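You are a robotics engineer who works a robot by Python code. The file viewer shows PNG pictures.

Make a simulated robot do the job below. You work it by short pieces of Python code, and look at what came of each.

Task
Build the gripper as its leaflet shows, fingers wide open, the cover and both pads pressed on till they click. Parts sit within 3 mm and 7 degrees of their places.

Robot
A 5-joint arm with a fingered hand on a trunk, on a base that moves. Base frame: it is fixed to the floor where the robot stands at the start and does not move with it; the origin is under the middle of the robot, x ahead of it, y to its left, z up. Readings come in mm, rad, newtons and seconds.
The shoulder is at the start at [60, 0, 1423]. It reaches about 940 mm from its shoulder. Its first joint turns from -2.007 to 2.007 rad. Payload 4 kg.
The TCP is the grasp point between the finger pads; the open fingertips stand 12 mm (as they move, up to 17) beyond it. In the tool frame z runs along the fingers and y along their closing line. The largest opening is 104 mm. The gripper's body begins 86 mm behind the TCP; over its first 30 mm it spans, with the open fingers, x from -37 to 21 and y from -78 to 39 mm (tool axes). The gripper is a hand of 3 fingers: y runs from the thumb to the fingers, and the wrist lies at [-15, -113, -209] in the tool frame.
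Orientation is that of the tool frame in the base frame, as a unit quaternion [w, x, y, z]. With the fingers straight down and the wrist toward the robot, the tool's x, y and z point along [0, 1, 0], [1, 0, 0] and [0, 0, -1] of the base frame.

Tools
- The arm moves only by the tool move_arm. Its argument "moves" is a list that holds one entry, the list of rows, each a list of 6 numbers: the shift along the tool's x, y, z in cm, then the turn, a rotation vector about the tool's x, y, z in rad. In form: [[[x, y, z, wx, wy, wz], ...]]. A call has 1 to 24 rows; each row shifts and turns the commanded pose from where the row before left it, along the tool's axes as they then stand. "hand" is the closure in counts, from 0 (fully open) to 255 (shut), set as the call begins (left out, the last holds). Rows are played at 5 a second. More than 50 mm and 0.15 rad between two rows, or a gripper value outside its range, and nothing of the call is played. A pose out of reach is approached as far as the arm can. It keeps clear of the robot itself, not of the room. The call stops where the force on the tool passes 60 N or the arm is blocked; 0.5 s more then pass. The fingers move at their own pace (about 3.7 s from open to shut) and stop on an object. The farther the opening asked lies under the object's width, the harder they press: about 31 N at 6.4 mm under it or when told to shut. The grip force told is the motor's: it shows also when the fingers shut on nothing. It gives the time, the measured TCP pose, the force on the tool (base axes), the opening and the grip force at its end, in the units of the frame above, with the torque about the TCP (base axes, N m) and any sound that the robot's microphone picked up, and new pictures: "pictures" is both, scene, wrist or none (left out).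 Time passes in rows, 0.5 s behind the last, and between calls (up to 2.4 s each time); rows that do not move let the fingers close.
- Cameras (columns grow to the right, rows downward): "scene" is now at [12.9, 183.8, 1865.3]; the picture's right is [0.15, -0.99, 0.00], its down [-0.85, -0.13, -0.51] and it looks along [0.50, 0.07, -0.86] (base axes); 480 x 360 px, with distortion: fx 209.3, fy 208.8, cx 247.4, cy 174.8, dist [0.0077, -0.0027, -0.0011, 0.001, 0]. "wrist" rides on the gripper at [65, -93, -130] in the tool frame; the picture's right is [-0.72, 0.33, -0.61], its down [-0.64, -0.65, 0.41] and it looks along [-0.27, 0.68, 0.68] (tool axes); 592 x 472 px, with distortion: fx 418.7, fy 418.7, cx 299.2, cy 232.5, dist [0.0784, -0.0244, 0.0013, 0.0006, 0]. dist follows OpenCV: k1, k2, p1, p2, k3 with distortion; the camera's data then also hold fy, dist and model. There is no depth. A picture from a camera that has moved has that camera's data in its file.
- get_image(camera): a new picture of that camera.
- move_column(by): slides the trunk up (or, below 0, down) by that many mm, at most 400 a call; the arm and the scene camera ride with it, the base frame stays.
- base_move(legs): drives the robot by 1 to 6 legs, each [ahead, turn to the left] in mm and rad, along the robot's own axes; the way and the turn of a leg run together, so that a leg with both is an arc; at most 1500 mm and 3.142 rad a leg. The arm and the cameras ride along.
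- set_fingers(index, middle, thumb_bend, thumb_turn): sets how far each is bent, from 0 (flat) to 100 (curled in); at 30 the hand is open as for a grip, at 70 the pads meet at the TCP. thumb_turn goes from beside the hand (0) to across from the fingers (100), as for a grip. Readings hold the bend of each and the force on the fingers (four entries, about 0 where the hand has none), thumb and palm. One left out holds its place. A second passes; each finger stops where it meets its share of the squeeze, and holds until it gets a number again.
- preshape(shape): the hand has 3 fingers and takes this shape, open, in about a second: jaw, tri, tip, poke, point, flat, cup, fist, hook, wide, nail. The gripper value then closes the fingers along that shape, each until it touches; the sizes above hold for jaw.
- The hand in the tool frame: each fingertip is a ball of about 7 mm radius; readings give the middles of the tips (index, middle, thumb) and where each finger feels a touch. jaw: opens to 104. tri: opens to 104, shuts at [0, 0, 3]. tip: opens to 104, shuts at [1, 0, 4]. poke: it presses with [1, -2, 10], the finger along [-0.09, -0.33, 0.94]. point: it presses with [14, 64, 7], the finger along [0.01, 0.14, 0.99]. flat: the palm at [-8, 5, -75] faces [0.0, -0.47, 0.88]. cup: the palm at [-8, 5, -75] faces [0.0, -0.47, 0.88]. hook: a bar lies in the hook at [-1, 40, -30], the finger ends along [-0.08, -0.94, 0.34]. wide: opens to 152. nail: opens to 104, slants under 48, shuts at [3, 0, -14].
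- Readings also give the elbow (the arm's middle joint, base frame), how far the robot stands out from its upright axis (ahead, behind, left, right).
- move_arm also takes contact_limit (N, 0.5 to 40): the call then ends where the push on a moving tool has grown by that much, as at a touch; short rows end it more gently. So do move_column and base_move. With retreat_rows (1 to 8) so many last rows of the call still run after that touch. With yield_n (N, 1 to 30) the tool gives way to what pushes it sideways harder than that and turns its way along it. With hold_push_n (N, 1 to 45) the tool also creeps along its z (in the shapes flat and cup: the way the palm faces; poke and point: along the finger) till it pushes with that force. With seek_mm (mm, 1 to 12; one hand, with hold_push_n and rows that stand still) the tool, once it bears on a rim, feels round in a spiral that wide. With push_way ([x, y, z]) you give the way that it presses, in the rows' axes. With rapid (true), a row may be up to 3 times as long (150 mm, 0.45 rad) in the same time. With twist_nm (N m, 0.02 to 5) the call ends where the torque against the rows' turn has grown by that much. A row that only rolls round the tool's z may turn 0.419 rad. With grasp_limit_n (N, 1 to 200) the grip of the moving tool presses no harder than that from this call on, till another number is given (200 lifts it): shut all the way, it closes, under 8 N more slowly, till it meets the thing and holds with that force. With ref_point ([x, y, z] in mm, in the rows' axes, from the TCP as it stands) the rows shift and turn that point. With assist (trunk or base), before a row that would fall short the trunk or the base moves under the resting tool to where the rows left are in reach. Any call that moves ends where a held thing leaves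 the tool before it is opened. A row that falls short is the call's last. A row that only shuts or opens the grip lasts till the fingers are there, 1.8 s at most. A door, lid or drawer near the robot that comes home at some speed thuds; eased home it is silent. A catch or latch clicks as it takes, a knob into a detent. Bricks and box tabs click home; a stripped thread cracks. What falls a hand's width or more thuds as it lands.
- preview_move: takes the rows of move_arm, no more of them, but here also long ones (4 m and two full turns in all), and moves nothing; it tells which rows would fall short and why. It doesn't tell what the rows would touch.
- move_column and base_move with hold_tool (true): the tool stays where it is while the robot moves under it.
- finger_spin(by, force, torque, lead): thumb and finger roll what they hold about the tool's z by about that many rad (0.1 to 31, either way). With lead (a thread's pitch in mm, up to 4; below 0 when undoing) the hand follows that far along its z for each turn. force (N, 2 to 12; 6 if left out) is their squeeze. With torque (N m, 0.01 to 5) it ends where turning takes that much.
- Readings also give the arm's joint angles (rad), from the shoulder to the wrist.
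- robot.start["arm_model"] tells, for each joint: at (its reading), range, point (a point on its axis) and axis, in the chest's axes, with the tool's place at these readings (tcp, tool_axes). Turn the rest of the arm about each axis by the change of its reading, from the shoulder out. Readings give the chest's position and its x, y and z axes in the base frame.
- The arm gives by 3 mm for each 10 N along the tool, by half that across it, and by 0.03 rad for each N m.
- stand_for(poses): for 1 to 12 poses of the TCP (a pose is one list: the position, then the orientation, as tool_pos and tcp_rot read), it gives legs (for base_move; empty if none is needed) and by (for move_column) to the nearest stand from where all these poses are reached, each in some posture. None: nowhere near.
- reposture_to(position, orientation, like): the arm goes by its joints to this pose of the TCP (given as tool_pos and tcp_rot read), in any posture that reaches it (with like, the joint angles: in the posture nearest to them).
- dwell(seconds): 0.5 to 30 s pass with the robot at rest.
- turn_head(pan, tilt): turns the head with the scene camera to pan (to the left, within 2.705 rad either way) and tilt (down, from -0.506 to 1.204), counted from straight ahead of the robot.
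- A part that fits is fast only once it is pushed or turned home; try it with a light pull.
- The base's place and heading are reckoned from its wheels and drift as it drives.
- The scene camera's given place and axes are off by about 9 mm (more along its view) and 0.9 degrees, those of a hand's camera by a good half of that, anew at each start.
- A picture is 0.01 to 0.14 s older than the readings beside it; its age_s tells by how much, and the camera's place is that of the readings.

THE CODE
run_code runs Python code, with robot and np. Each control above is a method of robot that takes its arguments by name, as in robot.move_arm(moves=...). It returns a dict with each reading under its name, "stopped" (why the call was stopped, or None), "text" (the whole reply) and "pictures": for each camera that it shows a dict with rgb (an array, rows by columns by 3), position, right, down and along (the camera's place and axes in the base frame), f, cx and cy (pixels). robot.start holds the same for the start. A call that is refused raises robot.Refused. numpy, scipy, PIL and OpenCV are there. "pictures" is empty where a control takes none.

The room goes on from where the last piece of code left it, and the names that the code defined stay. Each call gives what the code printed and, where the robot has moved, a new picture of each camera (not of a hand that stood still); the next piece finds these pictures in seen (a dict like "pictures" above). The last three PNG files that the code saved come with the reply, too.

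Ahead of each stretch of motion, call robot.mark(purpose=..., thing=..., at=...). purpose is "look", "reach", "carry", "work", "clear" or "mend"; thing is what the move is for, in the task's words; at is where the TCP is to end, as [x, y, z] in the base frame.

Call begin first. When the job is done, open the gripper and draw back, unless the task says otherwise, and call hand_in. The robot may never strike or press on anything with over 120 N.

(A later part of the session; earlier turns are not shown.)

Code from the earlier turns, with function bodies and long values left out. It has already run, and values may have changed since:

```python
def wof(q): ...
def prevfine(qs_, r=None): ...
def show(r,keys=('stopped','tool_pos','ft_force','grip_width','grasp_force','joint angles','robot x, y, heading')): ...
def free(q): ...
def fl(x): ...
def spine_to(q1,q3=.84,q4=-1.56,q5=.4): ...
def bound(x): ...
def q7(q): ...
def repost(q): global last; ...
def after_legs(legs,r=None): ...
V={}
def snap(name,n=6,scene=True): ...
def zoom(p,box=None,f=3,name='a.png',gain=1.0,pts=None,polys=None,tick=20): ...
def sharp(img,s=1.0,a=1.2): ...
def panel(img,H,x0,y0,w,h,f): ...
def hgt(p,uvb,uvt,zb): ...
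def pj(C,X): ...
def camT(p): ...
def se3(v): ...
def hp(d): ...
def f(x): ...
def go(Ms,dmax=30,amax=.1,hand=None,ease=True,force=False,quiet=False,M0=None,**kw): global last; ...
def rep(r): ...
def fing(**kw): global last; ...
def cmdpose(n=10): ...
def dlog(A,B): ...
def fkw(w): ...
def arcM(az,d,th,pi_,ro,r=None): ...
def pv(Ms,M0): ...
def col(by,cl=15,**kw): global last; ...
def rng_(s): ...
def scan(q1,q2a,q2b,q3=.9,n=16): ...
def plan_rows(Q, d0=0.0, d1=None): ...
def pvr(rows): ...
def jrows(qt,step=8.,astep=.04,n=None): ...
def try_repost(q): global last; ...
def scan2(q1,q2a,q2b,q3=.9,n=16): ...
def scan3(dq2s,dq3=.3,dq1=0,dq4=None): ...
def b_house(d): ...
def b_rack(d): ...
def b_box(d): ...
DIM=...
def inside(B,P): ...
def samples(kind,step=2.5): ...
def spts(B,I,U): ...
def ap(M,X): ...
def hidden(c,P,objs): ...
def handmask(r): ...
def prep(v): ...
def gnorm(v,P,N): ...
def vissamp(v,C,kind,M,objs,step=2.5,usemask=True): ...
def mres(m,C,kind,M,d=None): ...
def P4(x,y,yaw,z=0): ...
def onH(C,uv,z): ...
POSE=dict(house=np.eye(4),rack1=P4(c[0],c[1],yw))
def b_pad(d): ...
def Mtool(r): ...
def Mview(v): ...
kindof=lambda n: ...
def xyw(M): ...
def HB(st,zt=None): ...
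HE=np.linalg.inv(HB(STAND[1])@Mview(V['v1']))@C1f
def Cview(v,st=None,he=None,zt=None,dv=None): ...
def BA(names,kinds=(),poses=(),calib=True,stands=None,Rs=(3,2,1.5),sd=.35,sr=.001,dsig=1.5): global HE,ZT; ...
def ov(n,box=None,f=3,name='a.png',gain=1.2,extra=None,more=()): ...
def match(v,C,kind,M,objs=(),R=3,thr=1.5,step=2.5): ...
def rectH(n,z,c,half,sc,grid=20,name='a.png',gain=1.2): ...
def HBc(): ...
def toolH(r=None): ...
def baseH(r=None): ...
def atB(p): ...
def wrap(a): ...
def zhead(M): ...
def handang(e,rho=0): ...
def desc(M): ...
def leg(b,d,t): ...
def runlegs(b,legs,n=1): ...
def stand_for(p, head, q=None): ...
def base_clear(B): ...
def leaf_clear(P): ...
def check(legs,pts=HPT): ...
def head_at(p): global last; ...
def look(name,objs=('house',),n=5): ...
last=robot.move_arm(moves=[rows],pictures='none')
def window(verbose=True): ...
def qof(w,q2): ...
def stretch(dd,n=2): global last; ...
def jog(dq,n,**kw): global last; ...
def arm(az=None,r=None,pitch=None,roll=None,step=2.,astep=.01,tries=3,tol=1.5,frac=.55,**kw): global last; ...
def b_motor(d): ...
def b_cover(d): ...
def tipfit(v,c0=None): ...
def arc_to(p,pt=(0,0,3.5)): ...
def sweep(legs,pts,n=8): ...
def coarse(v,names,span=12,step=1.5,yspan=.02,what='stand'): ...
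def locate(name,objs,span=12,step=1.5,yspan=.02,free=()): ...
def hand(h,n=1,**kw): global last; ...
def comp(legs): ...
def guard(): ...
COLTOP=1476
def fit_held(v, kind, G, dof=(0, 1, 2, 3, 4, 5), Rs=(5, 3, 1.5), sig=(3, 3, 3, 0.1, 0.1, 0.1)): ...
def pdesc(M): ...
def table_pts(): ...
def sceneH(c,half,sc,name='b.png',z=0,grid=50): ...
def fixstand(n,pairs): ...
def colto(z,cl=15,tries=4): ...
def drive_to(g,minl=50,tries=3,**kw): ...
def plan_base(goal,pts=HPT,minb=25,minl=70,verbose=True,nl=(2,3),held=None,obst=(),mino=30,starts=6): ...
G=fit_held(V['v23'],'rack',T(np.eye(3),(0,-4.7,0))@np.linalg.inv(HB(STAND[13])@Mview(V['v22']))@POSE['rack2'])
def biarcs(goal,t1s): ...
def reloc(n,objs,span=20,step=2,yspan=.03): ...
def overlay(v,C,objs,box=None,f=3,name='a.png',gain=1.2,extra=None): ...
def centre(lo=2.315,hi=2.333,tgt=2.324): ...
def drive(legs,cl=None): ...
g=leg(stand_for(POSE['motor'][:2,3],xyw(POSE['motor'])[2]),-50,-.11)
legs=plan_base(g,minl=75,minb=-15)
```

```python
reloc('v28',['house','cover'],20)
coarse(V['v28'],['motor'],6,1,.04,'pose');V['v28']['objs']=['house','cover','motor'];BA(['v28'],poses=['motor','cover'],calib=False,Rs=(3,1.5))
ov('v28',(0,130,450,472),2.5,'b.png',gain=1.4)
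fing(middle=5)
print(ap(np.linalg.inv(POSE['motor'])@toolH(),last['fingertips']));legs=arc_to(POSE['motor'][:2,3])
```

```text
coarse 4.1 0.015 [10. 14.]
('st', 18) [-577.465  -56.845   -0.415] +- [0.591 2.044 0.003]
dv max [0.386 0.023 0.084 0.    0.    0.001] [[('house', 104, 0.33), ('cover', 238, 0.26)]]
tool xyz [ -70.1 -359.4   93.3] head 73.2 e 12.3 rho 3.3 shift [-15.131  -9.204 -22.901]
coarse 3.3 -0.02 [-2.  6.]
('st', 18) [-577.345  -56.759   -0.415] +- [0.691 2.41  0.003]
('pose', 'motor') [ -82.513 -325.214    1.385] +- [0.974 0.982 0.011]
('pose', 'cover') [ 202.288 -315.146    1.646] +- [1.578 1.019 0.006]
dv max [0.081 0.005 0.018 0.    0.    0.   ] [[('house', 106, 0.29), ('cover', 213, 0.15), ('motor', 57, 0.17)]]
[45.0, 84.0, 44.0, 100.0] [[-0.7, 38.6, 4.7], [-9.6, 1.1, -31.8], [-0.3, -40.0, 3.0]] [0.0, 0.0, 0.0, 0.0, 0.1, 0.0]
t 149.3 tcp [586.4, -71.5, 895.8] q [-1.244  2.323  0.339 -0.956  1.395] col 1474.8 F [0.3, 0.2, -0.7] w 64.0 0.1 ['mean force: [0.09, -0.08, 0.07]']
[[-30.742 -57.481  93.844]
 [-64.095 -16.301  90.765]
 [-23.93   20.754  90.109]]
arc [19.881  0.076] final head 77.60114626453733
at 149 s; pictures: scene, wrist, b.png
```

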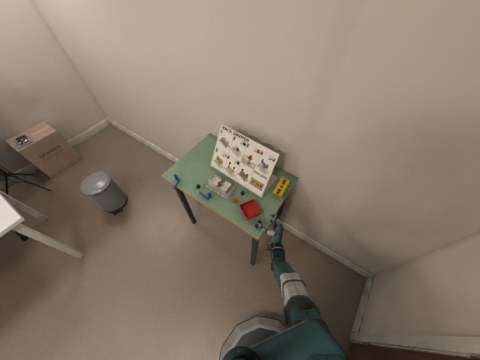

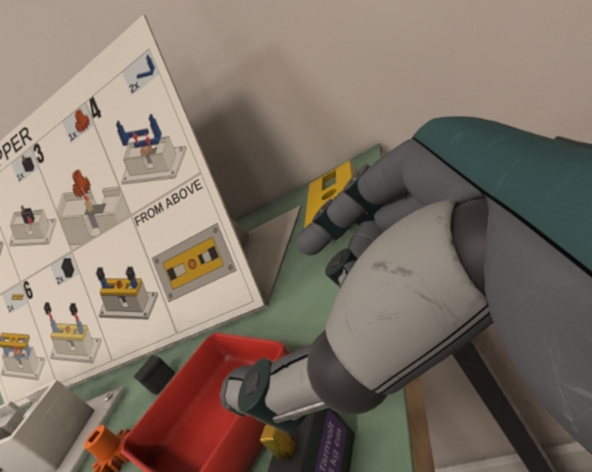

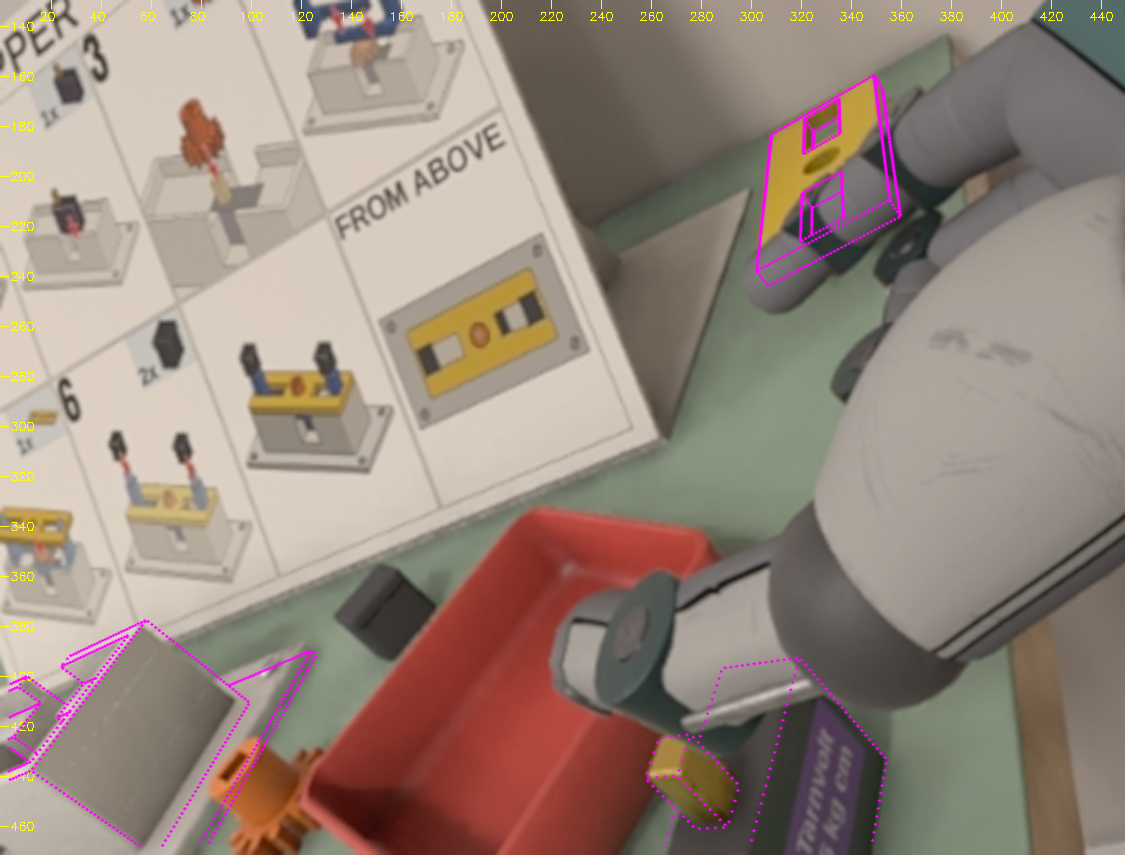

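```python
drive(comp(legs),4);print(last['bend'])
def wait(sec):
    global last
    last=robot.dwell(seconds=sec);rep(last);print('  ',last['bend'],last['fingertips'],last['finger forces'])
wait(3)
```

```text
t 151.2 tcp [562.0, -47.7, 895.7] q [-1.244  2.323  0.339 -0.956  1.395] col 1476.2 F [-0.7, -0.7, -0.1] w 64.0 0.0 []
  base want [-612.867 -742.319   -0.55 ] odom [-612.723 -743.168   -0.552] xyz [ -81.6 -329.5   94.7] head 77.7 e 12.3 rho 3.3
[45.0, 58.0, 46.0, 100.0]
t 154.2 tcp [562.0, -47.7, 895.7] q [-1.244  2.323  0.339 -0.956  1.395] col 1476.2 F [-0.4, 0.4, -0.1] w 64.0 0.0 ['mean force: [0.08, 0.01, 0.04]']
   [45.0, 21.0, 45.0, 99.0] [[-0.7, 38.6, 4.7], [-9.3, 74.9, -5.1], [-0.3, -40.0, 3.0]] [0.0, 0.0, 0.0, 0.1, 0.0, 0.0]
at 154 s; pictures: scene, wrist
```

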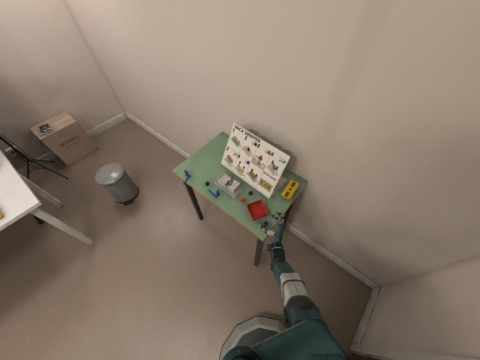

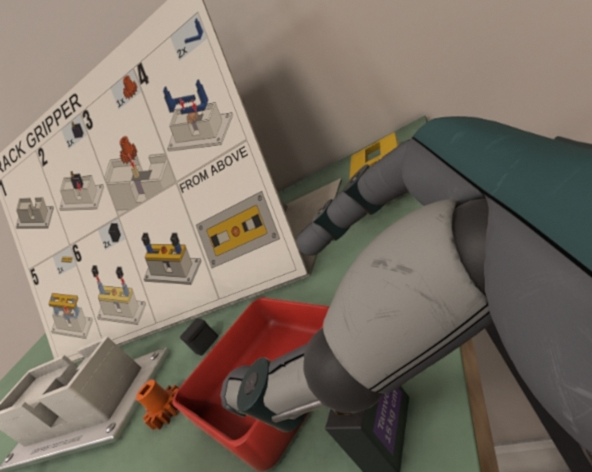

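```python
look('v29',[])
colto(last['chest position'][2]-(toolH()[2,3]-28.5),3)
locate('v30',['motor'],5,1,.01);print(last['bend'],last['fingertips'])
ov('v30',(0,150,420,450),3,gain=1.5,extra=ap(toolH(),last['fingertips']),more=[('house',np.eye(4))]);print(ap(np.linalg.inv(POSE['motor'])@toolH(),last['fingertips']))
```

```text
t 158.8 tcp [562.6, -49.4, 831.2] q [-1.244  2.321  0.342 -0.958  1.395] col 1409.4 F [-0.4, 0.6, -0.6] w 64.0 0.0 []
coarse 4.6 0.01 [ 4. -1.]
('st', 19) [-577.322  -49.71    -0.428] +- [2.395 3.966 0.008]
dv max [0.376 0.022 0.082 0.    0.    0.   ] [[('motor', 141, 0.3)]]
tool xyz [ -84.9 -329.3   28.8] head 76.9 e 12.2 rho 3.3 shift [ -3.636   0.505 -13.241]
[45.0, 5.0, 51.0, 99.0] [[-0.7, 38.6, 4.7], [-10.3, 99.8, -12.7], [-0.3, -40.0, 3.0]]
[[ -1.638 -37.162  28.972]
 [-23.251 -97.731  26.816]
 [  0.099  41.347  25.184]]
at 159 s; pictures: scene, wrist, a.png
```

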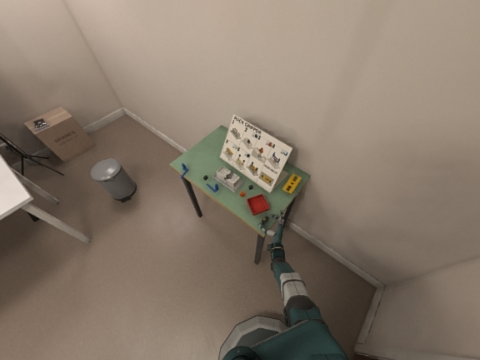

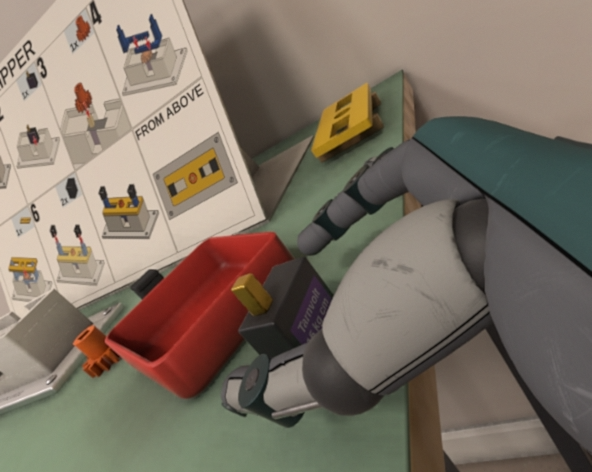

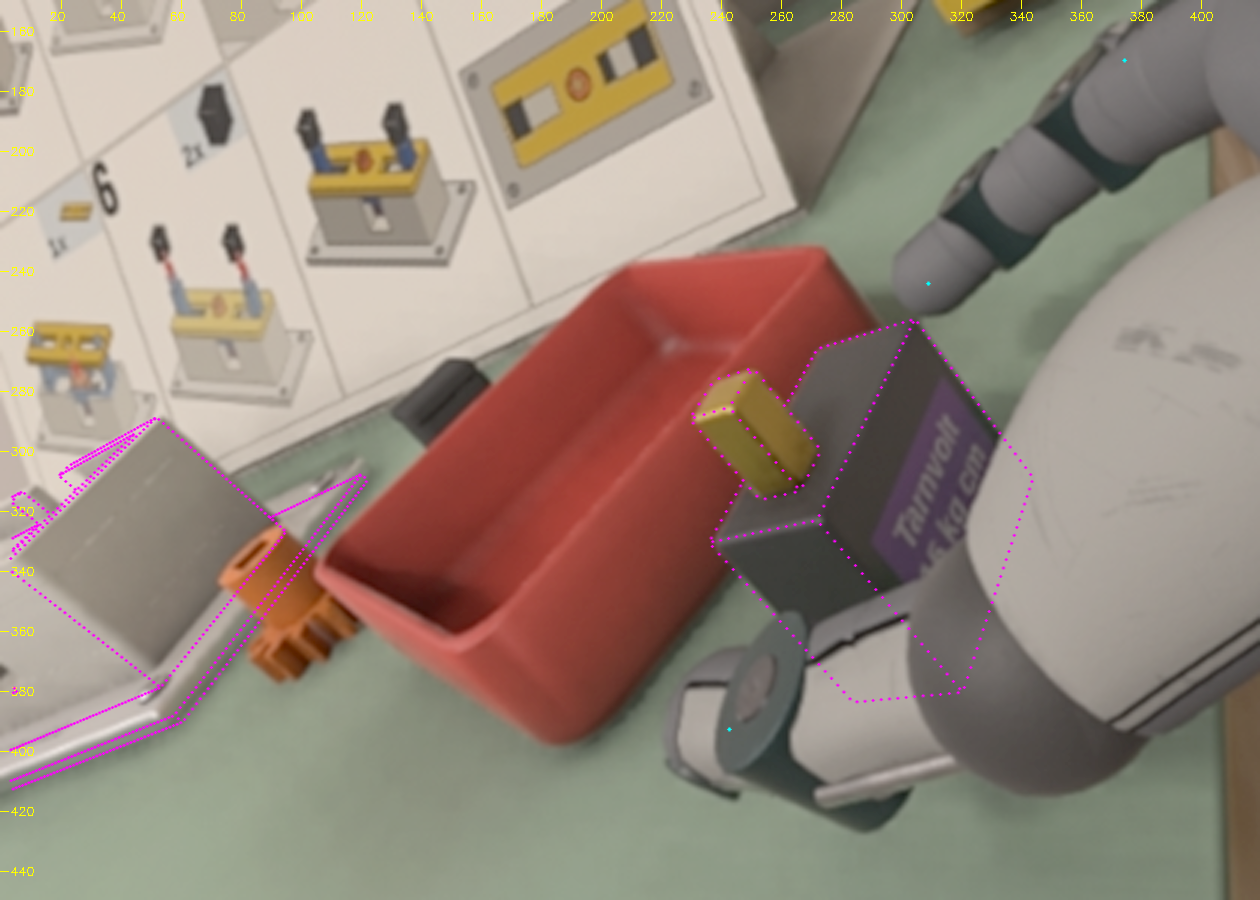

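```python
fing(index=72,thumb_bend=72);wait(1.0)
G=np.linalg.inv(toolH())@POSE['motor']
DIM['house'][[0,1,2]]=44.5,88.3,5.3
for n in ('v28','v29','v30'): V[n]['objs']=['house','cover','motor']
CAL=['v1','v3','v5','v7','v22','v28','v29','v30']
P2=POSE['rack2'].copy();V['v22']['objs']=['house'];V['v3']['objs']=['house','rack1','pad1'];V['v7']['objs']=['house','rack1']
BA(CAL,['house'],['rack1','pad1','motor','cover'],Rs=(3,2,1.5),dsig=.7,sd=.5)
ov('v29',(0,320,200,472),6,gain=1.3);
```

```text
[51.0, 5.0, 66.0, 99.0] [[9.9, 30.1, 6.3], [-10.3, 99.8, -12.7], [2.3, -20.0, 5.1]] [5.5, 0.1, 0.0, 0.0, 5.5, 0.0]
t 160.1 tcp [562.5, -49.4, 831.1] q [-1.244  2.323  0.34  -0.958  1.395] col 1409.4 F [0.5, 0.0, -0.1] w 35.8 5.6 ['mean force: [0.08, 0.36, 0.03]', 'touch: [[9.4, 25.2, 5.7], -, [2.1, -14.3, 5.4]]']
t 161.1 tcp [562.5, -49.4, 831.1] q [-1.244  2.323  0.34  -0.958  1.395] col 1409.4 F [-0.4, 0.3, -0.7] w 35.8 5.9 ['mean force: [-0.29, 0.11, 0.03]', 'touch: [[9.4, 24.5, 6.7], -, [1.2, -15.0, 4.5]]']
   [51.0, 5.0, 66.0, 99.0] [[9.9, 30.1, 6.3], [-10.3, 99.8, -12.7], [2.3, -20.0, 5.1]] [5.5, 0.1, 0.0, 0.0, 5.5, 0.0]
he [ 1.519  3.183 -9.167 -0.015  0.007 -0.01 ] +- [1.001 0.7   2.791 0.003 0.004 0.002]
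zt [802.693] +- [1.064]
('st', 1) [-546.523  -54.6     -0.431] +- [2.596 2.599 0.006]
('st', 13) [-562.337  -47.759   -0.452] +- [1.551 4.457 0.007]
('st', 18) [-576.773  -69.91    -0.404] +- [2.83  3.57  0.006]
('st', 19) [-579.06   -65.786   -0.413] +- [2.664 3.454 0.006]
('dim', 'house') [ 46.708  88.427   4.372  28.168  66.628  52.864   4.484   5.164  42.516   3.048 -22.642  19.162   9.507  10.073 -30.38 ] +- 
('pose', 'rack1') [-94.415   4.455  -0.102] +- [0.449 0.181 0.003]
('pose', 'pad1') [-81.111 110.53    0.083] +- [0.489 0.203 0.006]
('pose', 'motor') [ -82.08  -333.905    1.387] +- [0.676 0.817 0.005]
('pose', 'cover') [ 206.406 -318.638    1.648] +- [0.971 0.798 0.003]
dv max [0.723 0.359 0.447 0.    0.001 0.   ] [[('house', 342, 0.13), ('rack1', 342, 0.12), ('pad1', 127, 0.13)], [('house', 297, 0.18), ('rack1', 344, 0.12), ('pad1', 148, 0.13)], [('house', 372, 0.17), ('rack1', 121, 0.23)], [('house', 321, 0.19), ('rack1', 68, 0.26)], [('house', 113, 0.13)], [('house', 113, 0.41), ('cover', 234, 0.1), ('motor', 59, 0.19)], [('house', 345, 0.22), ('cover', 58, 0.12), ('motor', 96, 0.15)], [('house', 142, 0.23), ('cover', 292, 0.13), ('motor', 158, 0.34)]]
at 161 s; pictures: scene, wrist, a.png
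```

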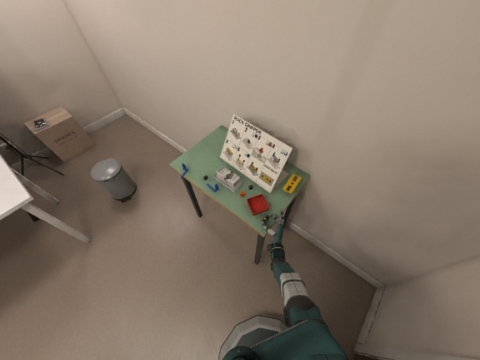

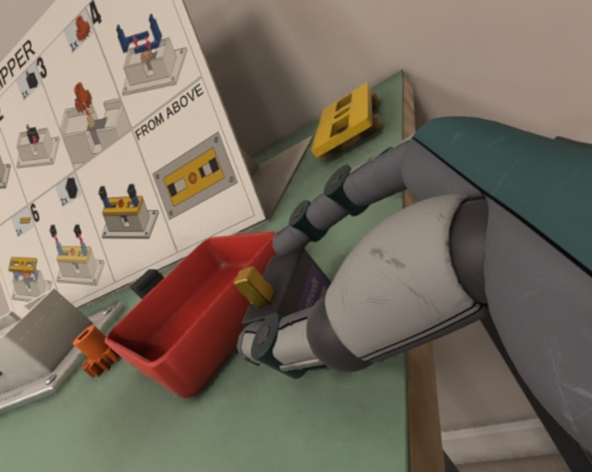

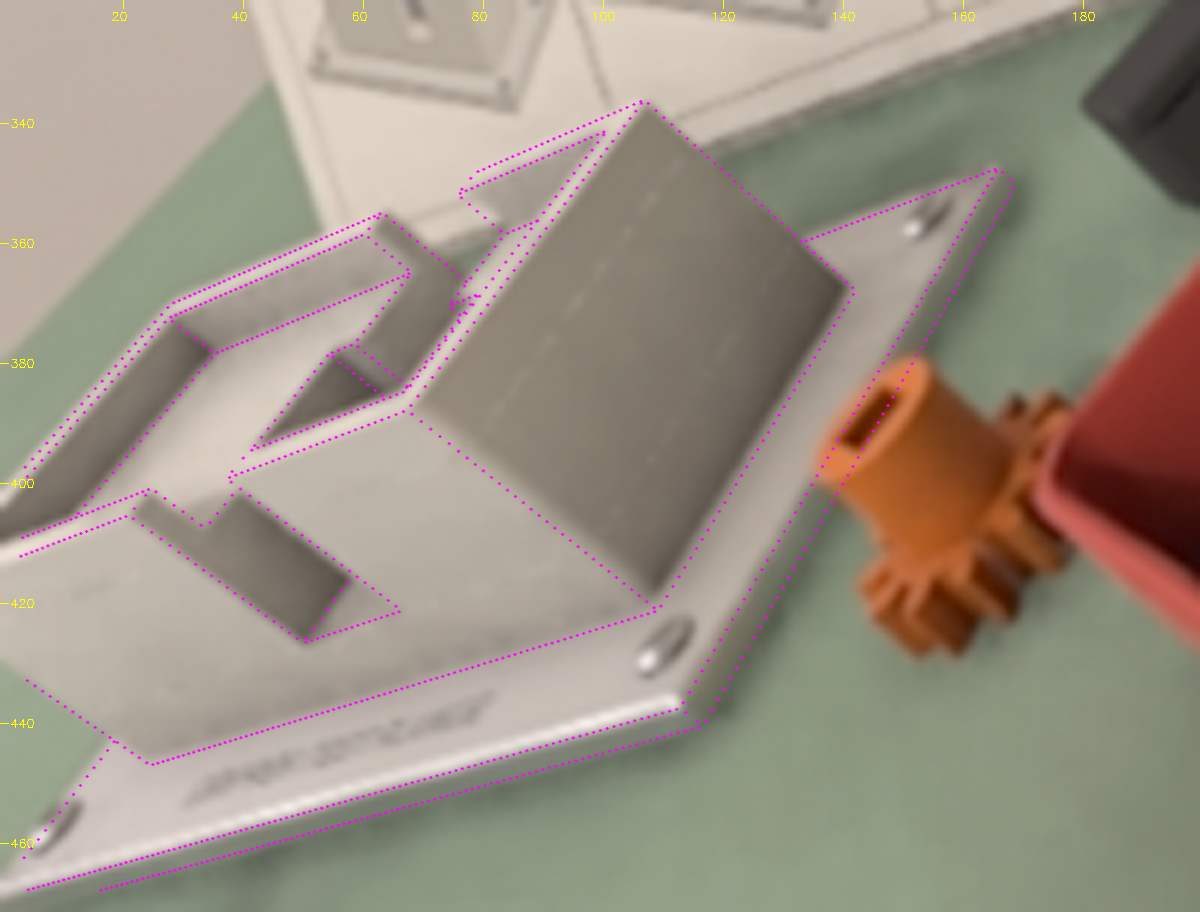

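```python
look('v31',['motor']);ov('v31',(210,190,360,390),6,gain=1.6,extra=ap(toolH(),last['fingertips']));print(ap(np.linalg.inv(POSE['motor'])@toolH(),last['fingertips']))
```

```text
[[  3.329 -29.847  37.112]
 [-21.541 -99.649  25.439]
 [  1.978  19.816  27.062]]
at 161 s; pictures: a.png
```

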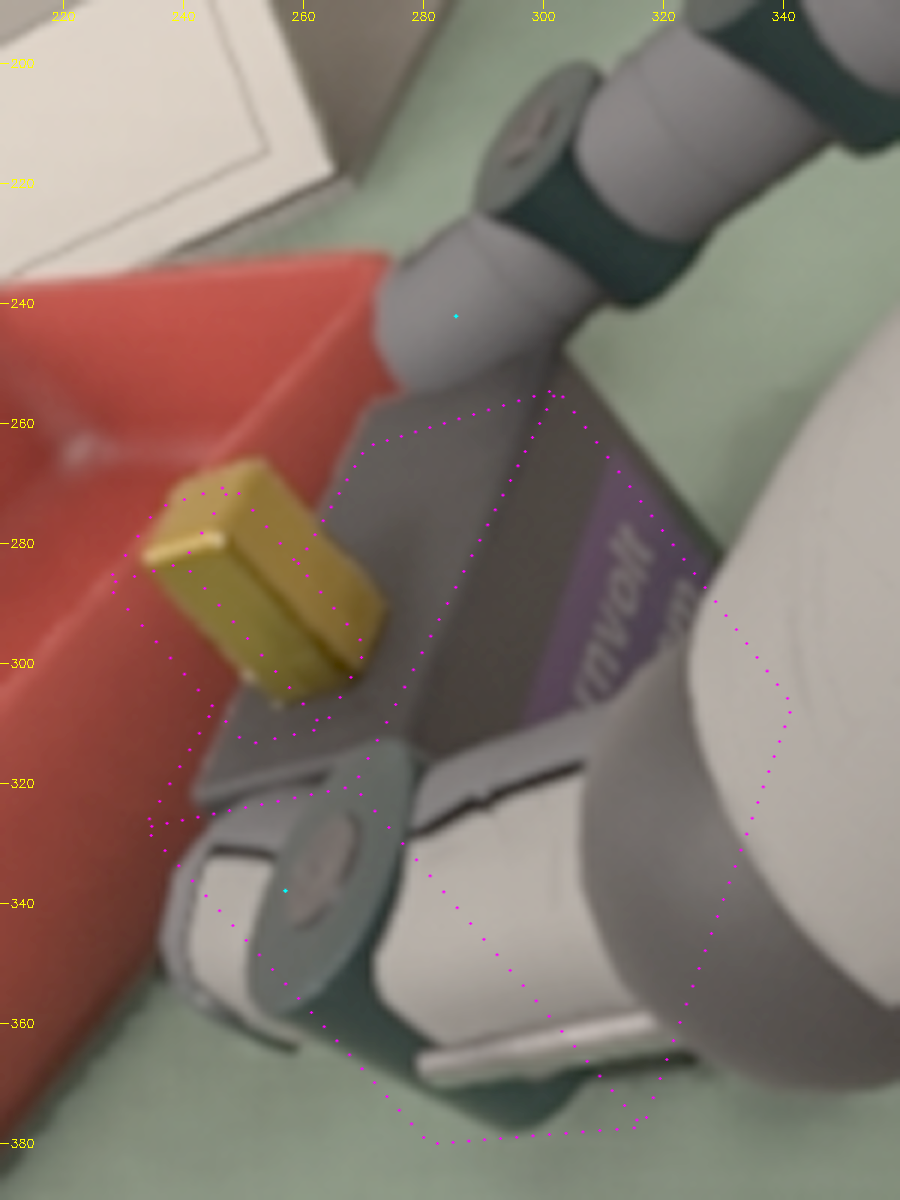

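```python
robot.mark(purpose='mend',thing='motor',at=atB(POSE['motor'][:3,3]+[0,0,30]))
fing(index=40,thumb_bend=45)
z0=last['chest position'][2];colto(z0+47)
last=robot.preshape(shape='tip');print(last['bend']);hand(85)
colto(z0+2,3)
POSE['motor']=POSE['motor']@P4(0,-5,0)
locate('v32',['house','cover','motor'],3,1,.005,free=['motor']);print(last['bend'],last['fingertips'])
ov('v32',(180,190,380,430),4,gain=1.5,extra=ap(toolH(),last['fingertips']));print(ap(np.linalg.inv(POSE['motor'])@toolH(),last['fingertips']))
```

```text
[40.0, 5.0, 48.0, 99.0] [[6.6, 45.5, 3.6], [-10.3, 99.8, -12.7], [-0.6, -40.1, 3.0]] [0.1, 0.0, 0.1, 0.0, 0.0, 0.1]
t 162.1 tcp [562.5, -49.4, 831.2] q [-1.244  2.323  0.34  -0.958  1.395] col 1409.4 F [0.3, 0.7, 0.6] w 71.1 0.1 ['mean force: [0.15, 0.32, 0.06]']
t 165.6 tcp [562.0, -49.4, 876.6] q [-1.246  2.323  0.34  -0.956  1.395] col 1455.3 F [-0.1, -0.1, -0.1] w 71.1 0.0 []
[31.0, 93.0, 34.0, 97.0]
t 167.8 tcp [562.1, -49.2, 876.7] q [-1.246  2.321  0.34  -0.958  1.395] col 1455.3 F [0.3, 0.5, 0.3] w 67.4 0.1 ['mean force: [-0.25, -0.19, 0.1]']
   [[-0.4, 40.4, 4.1], [-8.5, -3.2, -48.0], [0.7, -43.5, 2.8]] [0.0, 0.0, 0.0, 0.0, 0.0, 0.0]
t 171.0 tcp [563.1, -49.0, 833.2] q [-1.244  2.321  0.34  -0.956  1.395] col 1412.7 F [0.0, 0.3, -0.8] w 67.2 0.1 []
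coarse 5.9 0.0 [-2. -2.]
('st', 19) [-577.273  -64.157   -0.411] +- [0.529 1.298 0.002]
dv max [0.169 0.01  0.037 0.    0.    0.001] [[('house', 137, 0.24), ('cover', 610, 0.13)]]
coarse 4.4 0.05 [2. 4.]
('st', 19) [-577.329  -64.32    -0.41 ] +- [0.53  1.301 0.002]
('pose', 'motor') [ -75.86  -330.473    1.455] +- [0.434 0.407 0.008]
dv max [0.071 0.004 0.015 0.    0.    0.   ] [[('house', 137, 0.21), ('cover', 609, 0.13), ('motor', 168, 0.34)]]
tool xyz [ -81.1 -333.3   31.1] head 78.0 e 12.2 rho 3.3 shift [2.326 2.56  2.204]
[44.0, 93.0, 43.0, 100.0] [[0.1, 40.8, 4.4], [-9.8, -4.6, -46.8], [1.0, -42.4, 3.8]]
[[ -2.982 -36.169  32.725]
 [-50.621  13.922  31.273]
 [  4.435  46.62   28.929]]
at 171 s; pictures: scene, wrist, a.png
```

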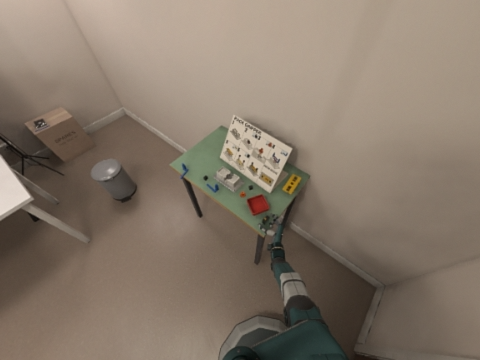

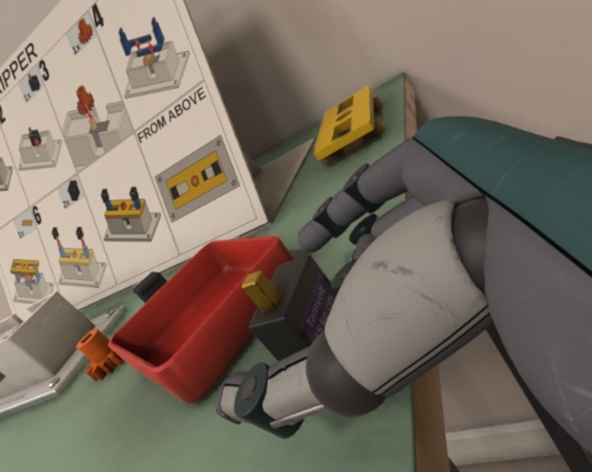

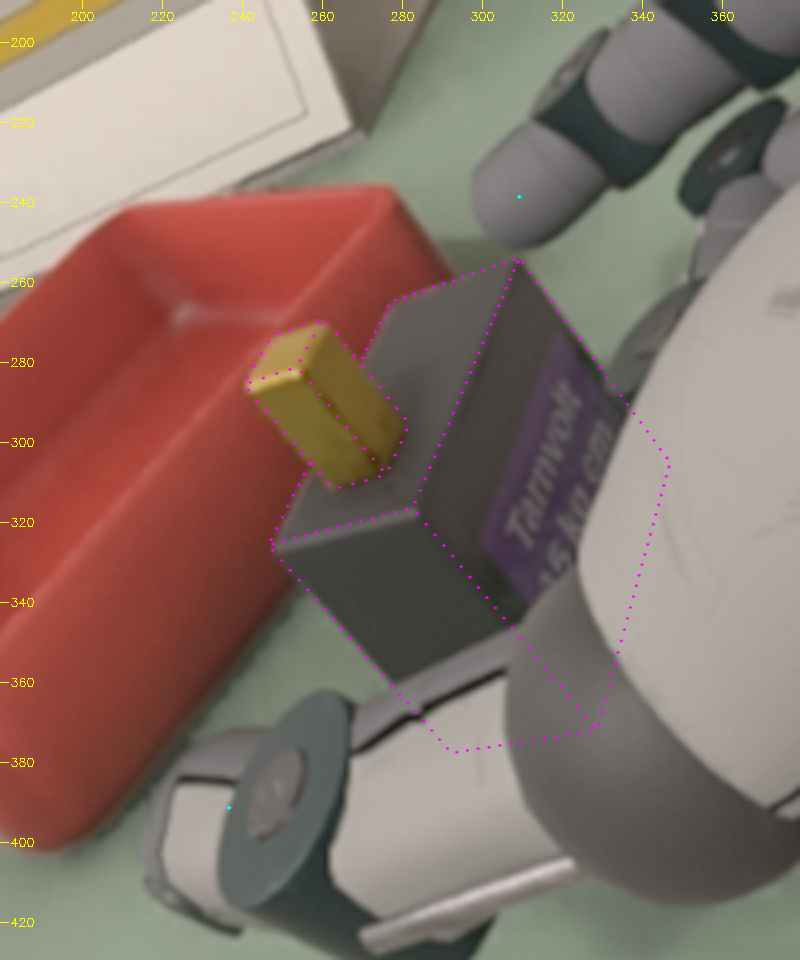

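```python
import inspect
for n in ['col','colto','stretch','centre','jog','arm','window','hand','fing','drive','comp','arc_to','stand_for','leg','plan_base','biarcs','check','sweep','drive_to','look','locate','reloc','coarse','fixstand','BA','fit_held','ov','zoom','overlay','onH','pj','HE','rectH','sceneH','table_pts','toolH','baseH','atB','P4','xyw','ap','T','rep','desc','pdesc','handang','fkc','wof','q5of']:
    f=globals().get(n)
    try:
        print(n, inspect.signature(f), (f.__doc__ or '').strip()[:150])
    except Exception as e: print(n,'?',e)
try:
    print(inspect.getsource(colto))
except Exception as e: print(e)
print(toolH()); print(baseH()); print({k:xyw(v) for k,v in POSE.items()})
```

```text
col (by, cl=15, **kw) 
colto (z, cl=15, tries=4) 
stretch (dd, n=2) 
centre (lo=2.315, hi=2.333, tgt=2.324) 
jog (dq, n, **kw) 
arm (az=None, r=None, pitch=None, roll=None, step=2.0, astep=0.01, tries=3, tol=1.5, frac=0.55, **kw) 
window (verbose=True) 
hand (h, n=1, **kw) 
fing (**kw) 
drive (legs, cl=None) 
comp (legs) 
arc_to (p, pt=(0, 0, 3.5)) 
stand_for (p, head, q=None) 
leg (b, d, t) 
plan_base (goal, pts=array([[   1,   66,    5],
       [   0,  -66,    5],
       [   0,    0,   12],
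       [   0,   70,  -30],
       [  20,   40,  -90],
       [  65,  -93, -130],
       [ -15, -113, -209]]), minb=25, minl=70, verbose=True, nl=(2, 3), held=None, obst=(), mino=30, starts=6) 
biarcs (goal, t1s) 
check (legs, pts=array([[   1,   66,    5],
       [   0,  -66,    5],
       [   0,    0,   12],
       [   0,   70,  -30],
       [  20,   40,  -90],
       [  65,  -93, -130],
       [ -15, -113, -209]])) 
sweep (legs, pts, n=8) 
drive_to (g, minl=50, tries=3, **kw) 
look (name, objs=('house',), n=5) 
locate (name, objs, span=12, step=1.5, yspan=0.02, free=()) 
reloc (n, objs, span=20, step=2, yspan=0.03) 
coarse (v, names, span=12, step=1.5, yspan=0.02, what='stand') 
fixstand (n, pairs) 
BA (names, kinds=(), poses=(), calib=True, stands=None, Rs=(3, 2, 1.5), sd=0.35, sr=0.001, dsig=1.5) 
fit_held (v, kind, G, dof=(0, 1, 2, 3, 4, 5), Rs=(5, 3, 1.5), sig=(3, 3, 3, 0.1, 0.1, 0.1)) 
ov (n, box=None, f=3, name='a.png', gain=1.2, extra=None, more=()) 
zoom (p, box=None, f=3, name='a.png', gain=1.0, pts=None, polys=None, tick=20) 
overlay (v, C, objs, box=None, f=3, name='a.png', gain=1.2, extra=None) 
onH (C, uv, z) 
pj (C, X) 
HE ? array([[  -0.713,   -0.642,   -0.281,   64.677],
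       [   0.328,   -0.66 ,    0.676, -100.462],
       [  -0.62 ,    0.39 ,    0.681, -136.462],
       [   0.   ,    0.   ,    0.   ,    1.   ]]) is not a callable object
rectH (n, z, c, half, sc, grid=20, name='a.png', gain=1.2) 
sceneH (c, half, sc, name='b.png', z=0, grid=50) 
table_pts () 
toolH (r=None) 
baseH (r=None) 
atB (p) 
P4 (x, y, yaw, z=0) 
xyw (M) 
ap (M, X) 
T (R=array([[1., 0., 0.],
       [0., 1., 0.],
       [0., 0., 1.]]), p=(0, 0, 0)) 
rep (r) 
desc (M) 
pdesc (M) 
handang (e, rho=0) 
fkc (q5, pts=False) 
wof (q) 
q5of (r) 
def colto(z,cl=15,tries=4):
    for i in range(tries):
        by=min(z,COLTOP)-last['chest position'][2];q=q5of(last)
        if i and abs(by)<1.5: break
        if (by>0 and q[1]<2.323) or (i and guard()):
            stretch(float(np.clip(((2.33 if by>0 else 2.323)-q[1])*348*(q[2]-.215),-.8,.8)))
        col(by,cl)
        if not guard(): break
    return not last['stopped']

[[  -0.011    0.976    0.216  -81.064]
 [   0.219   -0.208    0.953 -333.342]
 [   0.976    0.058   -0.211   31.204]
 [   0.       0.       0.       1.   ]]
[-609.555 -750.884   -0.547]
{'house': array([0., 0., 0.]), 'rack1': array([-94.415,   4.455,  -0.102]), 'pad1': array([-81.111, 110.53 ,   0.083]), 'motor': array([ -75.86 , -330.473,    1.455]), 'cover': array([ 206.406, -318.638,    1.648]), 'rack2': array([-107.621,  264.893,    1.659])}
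at 171 s; pictures: none, as the robot has not moved
```

```python
robot.mark(purpose='reach',thing='motor',at=atB([-81,-333,28]))
col(-3.2,3)
print(desc(toolH()))
tips=np.array(last['fingertips'],float) if not isinstance(last['fingertips'],dict) else np.array(list(last['fingertips'].values()),float)
print(last['fingertips']);print(ap(np.linalg.inv(POSE['motor'])@toolH(),tips))
```

```text
t 171.8 tcp [562.9, -48.6, 829.1] q [-1.246  2.321  0.34  -0.956  1.395] col 1409.2 F [-0.1, -0.4, -0.4] w 67.2 0.0 []
xyz [ -81.4 -332.8   27.7] head 78.1 e 12.2 rho 3.3
[[0.1, 40.8, 4.4], [-9.8, -4.6, -46.8], [1.0, -42.4, 3.8]]
[[ -2.442 -35.749  29.207]
 [-50.181  14.246  27.757]
 [  4.81   47.055  25.416]]
at 172 s; pictures: scene, wrist
```

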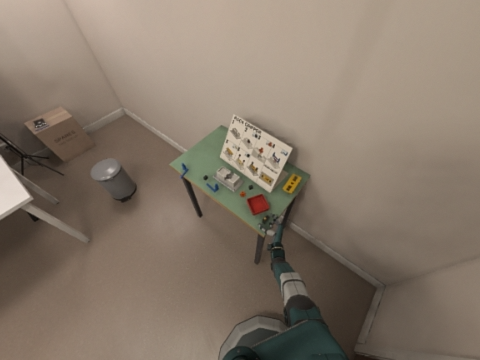

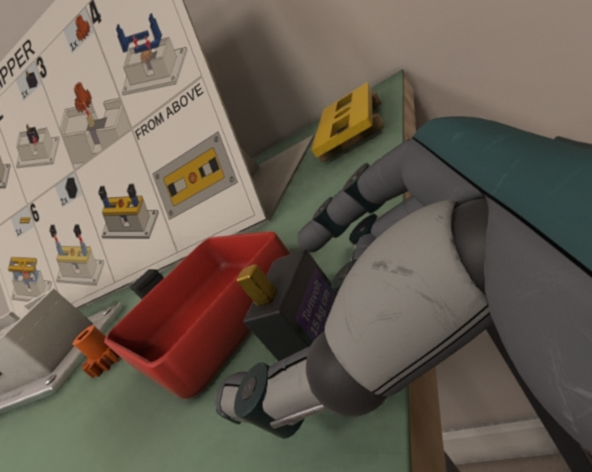

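```python
hand(255,2)
print(last['text'])
```

```text
t 174.1 tcp [562.8, -48.8, 829.0] q [-1.246  2.321  0.34  -0.956  1.395] col 1409.3 F [-0.2, -0.7, -0.1] w 33.5 11.8 ['mean force: [0.07, 0.1, 0.02]', 'touch: [[0.9, 19.6, 4.2], -, [0.3, -22.2, 3.5]]']
   [[0.9, 22.9, 3.8], [-9.4, -4.2, -52.9], [0.3, -26.4, 2.5]] [10.6, 0.0, 0.1, 0.1, 10.7, 0.0]
t: 174.1
tool_pos: [562.8, -48.8, 829.0]
tcp_rot: [-0.471, 0.478, 0.615, 0.414]
ft_force: [-0.2, -0.7, -0.1]
mean force: [0.07, 0.1, 0.02]
wrist_torque: [0.03, -0.01, 0.05]
grip_width: 33.5
grasp_force: 11.8
shape: tip
bend: [57.0, 97.0, 56.0, 100.0]
finger forces: [10.6, 0.0, 0.1, 0.1, 10.7, 0.0]
fingertips: [[0.9, 22.9, 3.8], [-9.4, -4.2, -52.9], [0.3, -26.4, 2.5]]
touch: [[0.9, 19.6, 4.2], -, [0.3, -22.2, 3.5]]
joint angles: [-1.246, 2.321, 0.0, 0.34, 0.0, -0.956, 1.395]
elbow: [402.5, -453.6, 1149.2]
joints allow a turn about the tool's z of: [0.0, 0.0]
trunk travel left (down, up): [-922.0, 68.0]
robot x, y, heading: [244.4, -642.4, -0.132]
stands out: [303.0, 286.0, 655.0, 326.0]
chest position: [244.8, -642.5, 1409.3]
chest axes: [[0.9907, -0.1361, 0.0], [0.1361, 0.9907, -0.0002], [0.0, 0.0002, 1.0]]
head pan, tilt: [1.201, 0.949]
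stops so far: 17
at 174 s; pictures: scene, wrist
```

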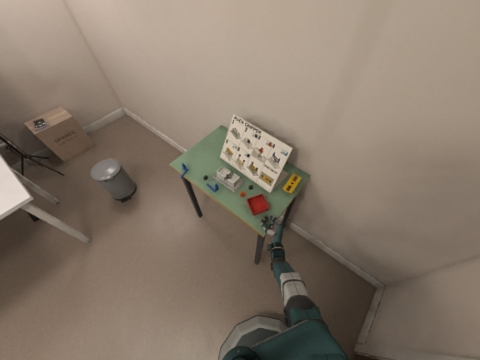

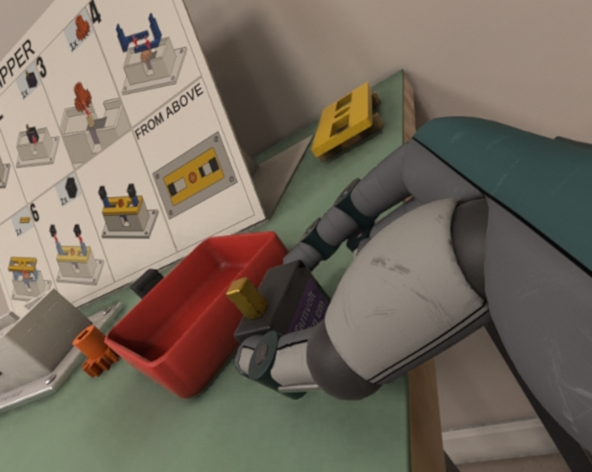

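```python
G0=np.linalg.inv(toolH())@POSE['motor']@P4(0,7.5,0)
robot.mark(purpose='carry',thing='motor',at=atB([0,-8,66]))
colto(COLTOP)
print(desc(toolH()))
v=look('v33',['house'])
G=fit_held(v,'motor',G0)
print(pdesc(toolH()@G))
overlay(v,HE,[('motor',G)],(200,220,380,400),4,'a.png',1.6)
```

```text
t 174.8 tcp [562.9, -48.7, 829.3] q [-1.246  2.321  0.34  -0.956  1.393] col 1409.3 F [0.6, -0.4, -0.1] w 33.2 11.5 ['touch: [[0.7, 17.4, 3.5], -, [-0.2, -22.0, 2.7]]']
t 179.5 tcp [562.6, -48.3, 896.1] q [-1.244  2.332  0.319 -0.948  1.393] col 1476.0 F [0.0, 0.1, -1.3] w 32.5 12.1 ['touch: [[-0.4, 18.2, 3.8], -, [-1.2, -21.7, 2.8]]']
xyz [ -80.5 -334.5   94.5] head 78.0 e 12.2 rho 3.5
held fit [ 1.175 -1.72  -2.127 -0.022  0.039 -0.049] +- [0.665 0.709 0.411 0.005 0.008 0.01 ] 152 0.16
xyz [ -80.5 -330.2   64.5] tilt(x,y) [-1.1  2.4] yaw 80.4
at 180 s; pictures: scene, wrist, a.png
```

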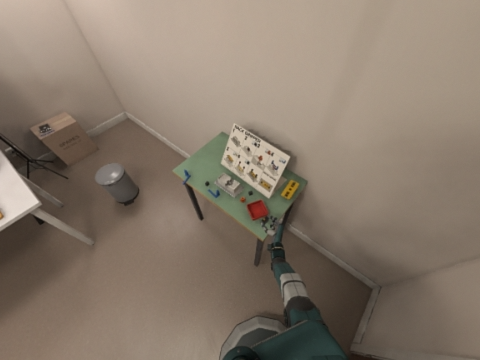

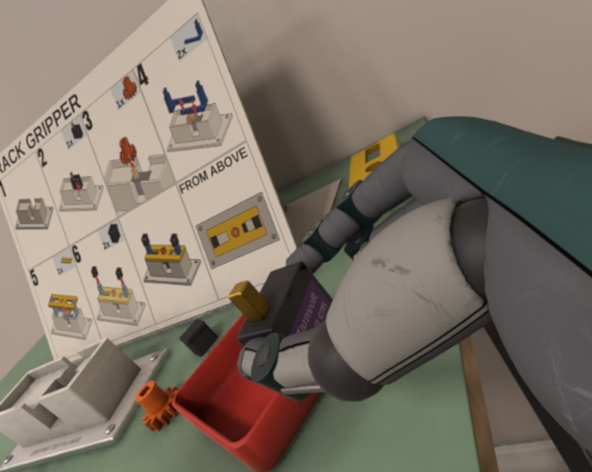

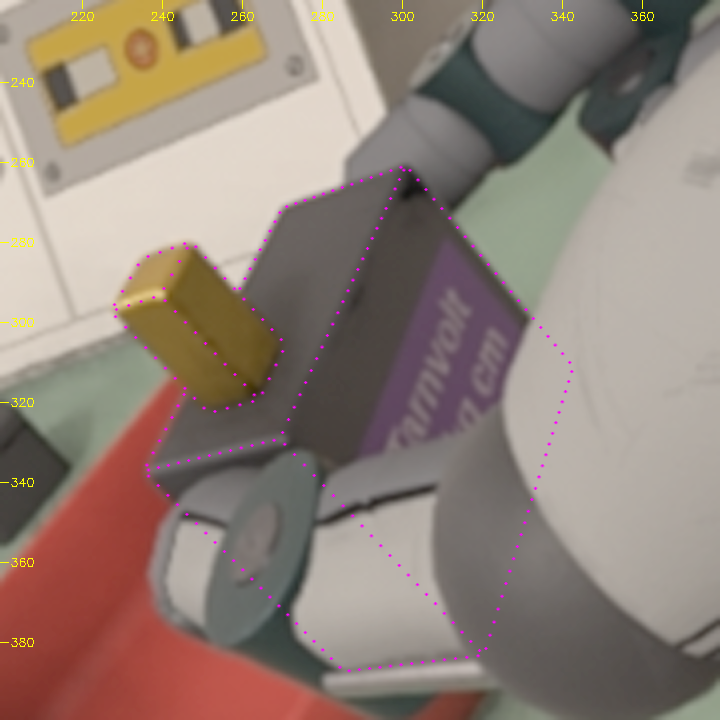

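```python
def stand_part(G,goal):
    # base pose that brings the held part (G in tool) to goal (x,y,yaw)
    M=np.linalg.inv(P4(*baseH()))@toolH()@G;x=xyw(M)
    return xyw(P4(*goal)@np.linalg.inv(P4(*x)))
reloc('v33',['house'],10,2,.02)
st=stand_part(G,(0,-10,0));print(st)
pre=leg(st,-50,-.11);print(pre)
M=np.linalg.inv(P4(*baseH()))@toolH();print(desc(P4(*pre)@M))
legs=plan_base(pre)
print(sweep(legs,np.array([[0,0,3.5]]),6)[:,0].round(0))
print(DIM['house'])
```

```text
coarse 6.3 0.0 [0. 4.]
('st', 19) [-577.736  -66.968   -0.413] +- [0.582 1.535 0.002]
dv max [0.08  0.005 0.017 0.    0.    0.   ] [[('house', 336, 0.24)]]
tool xyz [ -81.5 -338.2   94.5] head 77.9 e 12.2 rho 3.5 shift [-0.987 -3.713 -2.143]
[-502.841  441.679   -1.951]
[-481.79   487.004   -2.061]
xyz [-35.8 -17.4  94.5] head -8.7 e 12.2 rho 3.5
Traceback (most recent call last):
  File "code120", line 9, in <module>
    legs=plan_base(pre)
  File "code97", line 21, in plan_base
    if verbose: print('from',b,'to',goal,'legs',best[0][1].round(3).tolist(),'slack %.0f'%best[0][2],'clear',np.round(check(best[0][1])))
                                                ~~~~^^^
IndexError: list index out of range
at 180 s; pictures: none, as the robot has not moved
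```

```python
print(baseH())
for L in biarcs(pre,np.arange(-1.9,-0.2,.1)):
    print(L.round(3).tolist(),np.round(check(L)))
```

```text
[-611.434 -753.462   -0.549]
[[-1163.821, -1.9], [-320.106, 0.389]] [ 23. 149.]
[[-1056.133, -1.8], [-408.604, 0.289]] [ 23. 149.]
[[-949.977, -1.7], [-495.996, 0.189]] [ 23. 149.]
[[-845.298, -1.6], [-582.288, 0.089]] [ 23. 149.]
[[-742.044, -1.5], [-667.482, -0.011]] [ 23. 149.]
[[-640.171, -1.4], [-751.58, -0.111]] [ 23. 149.]
[[-539.637, -1.3], [-834.58, -0.211]] [ 23. 149.]
[[-440.404, -1.2], [-916.479, -0.311]] [ 23. 149.]
[[-342.441, -1.1], [-997.27, -0.411]] [ 23. 149.]
[[-245.717, -1.0], [-1076.947, -0.511]] [ 23. 149.]
[[-150.205, -0.9], [-1155.498, -0.611]] [ 23. 149.]
[[-55.884, -0.8], [-1232.91, -0.711]] [ 23. 149.]
[[37.268, -0.7], [-1309.169, -0.811]] [ 23. 149.]
[[129.268, -0.6], [-1384.256, -0.911]] [ -5. 149.]
[[220.132, -0.5], [-1458.151, -1.011]] [-66. 149.]
[[309.871, -0.4], [-1530.83, -1.111]] [-119.  149.]
[[398.496, -0.3], [-1602.266, -1.211]] [-165.  149.]
at 180 s; pictures: none, as the robot has not moved
```

```python
for t1 in (-1.2,-1.5):
    L=list(biarcs(pre,[t1]))[0]
    B=runlegs(baseH(),L,6);print(np.c_[B,base_clear(B),sweep(L,np.array([[0,0,3.5]]),6)[:,0,:2]].round(1))
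print(base_clear(np.array([st])))
```

```text
[[-611.4 -753.5   -0.5   90.5  -80.8 -334.8]
 [-669.8 -709.2   -0.7  134.8  -66.6 -404.3]
 [-718.2 -654.2   -0.9  189.8  -66.4 -475.2]
 [-754.7 -590.6   -1.1  253.4  -80.4 -544.8]
 [-777.9 -521.1   -1.3  319.4 -107.9 -610.1]
 [-786.8 -448.4   -1.5  315.4 -147.8 -668.7]
 [-781.1 -375.3   -1.7  305.1 -198.6 -718.2]
 [-750.1 -225.8   -1.8  274.1 -186.2 -598.4]
 [-711.4  -78.    -1.9  235.4 -167.6 -479.4]
 [-665.1   67.5   -1.9  189.1 -142.8 -361.6]
 [-611.3  210.5   -2.   135.3 -112.  -245.2]
 [-550.1  350.4   -2.    74.1  -75.2 -130.5]
 [-481.8  487.    -2.1   22.6  -32.4  -17.9]]
[[-611.4 -753.5   -0.5   90.5  -80.8 -334.8]
 [-707.8 -676.5   -0.8  167.5  -90.1 -402.1]
 [-782.1 -578.    -1.   266.  -115.7 -465.1]
 [-829.8 -464.2   -1.3  360.  -156.2 -519.7]
 [-847.8 -342.2   -1.5  371.8 -208.8 -562.6]
 [-835.1 -219.5   -1.8  359.1 -270.5 -591.1]
 [-792.4 -103.8   -2.   316.4 -337.3 -603.5]
 [-741.1   -5.1   -2.1  265.1 -287.  -505.7]
 [-689.6   93.5   -2.1  213.6 -236.4 -407.9]
 [-638.   192.1   -2.1  162.  -185.7 -310.3]
 [-586.1  290.5   -2.1  110.1 -134.8 -212.7]
 [-534.   388.8   -2.1   58.1  -83.7 -115.3]
 [-481.8  487.    -2.1   22.6  -32.4  -17.9]]
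[32.191]
at 180 s; pictures: none, as the robot has not moved
```

```python
L=list(biarcs(pre+[-8,0,0],[-1.35]))[0];print(L,check(L))
robot.mark(purpose='carry',thing='motor',at=atB([0,-10,66]))
drive(L)
v=look('v34',['house']);ov('v34',None,2)
```

```text
[[-601.299   -1.35 ]
 [-782.235   -0.161]] (np.float64(30.240317312437696), np.float64(156.3926599633695))
t 185.9 tcp [593.9, -207.1, 896.2] q [-1.244  2.33   0.326 -0.951  1.393] col 1477.2 F [-0.2, 0.4, -0.9] w 34.0 11.9 ['touch: [[-0.2, 17.5, 3.1], -, [-1.4, -22.0, 3.0]]', "stopped in leg 1: the robot was blocked (the scanner: something stands in the base's way); the commanded pose is now the measured one"]
  base want [-489.79   487.004   -2.061] odom [-788.784 -550.628   -1.134] xyz [-117.6 -496.8   94.6] head 44.4 e 12.3 rho 3.4
at 186 s; pictures: scene, wrist, a.png
```

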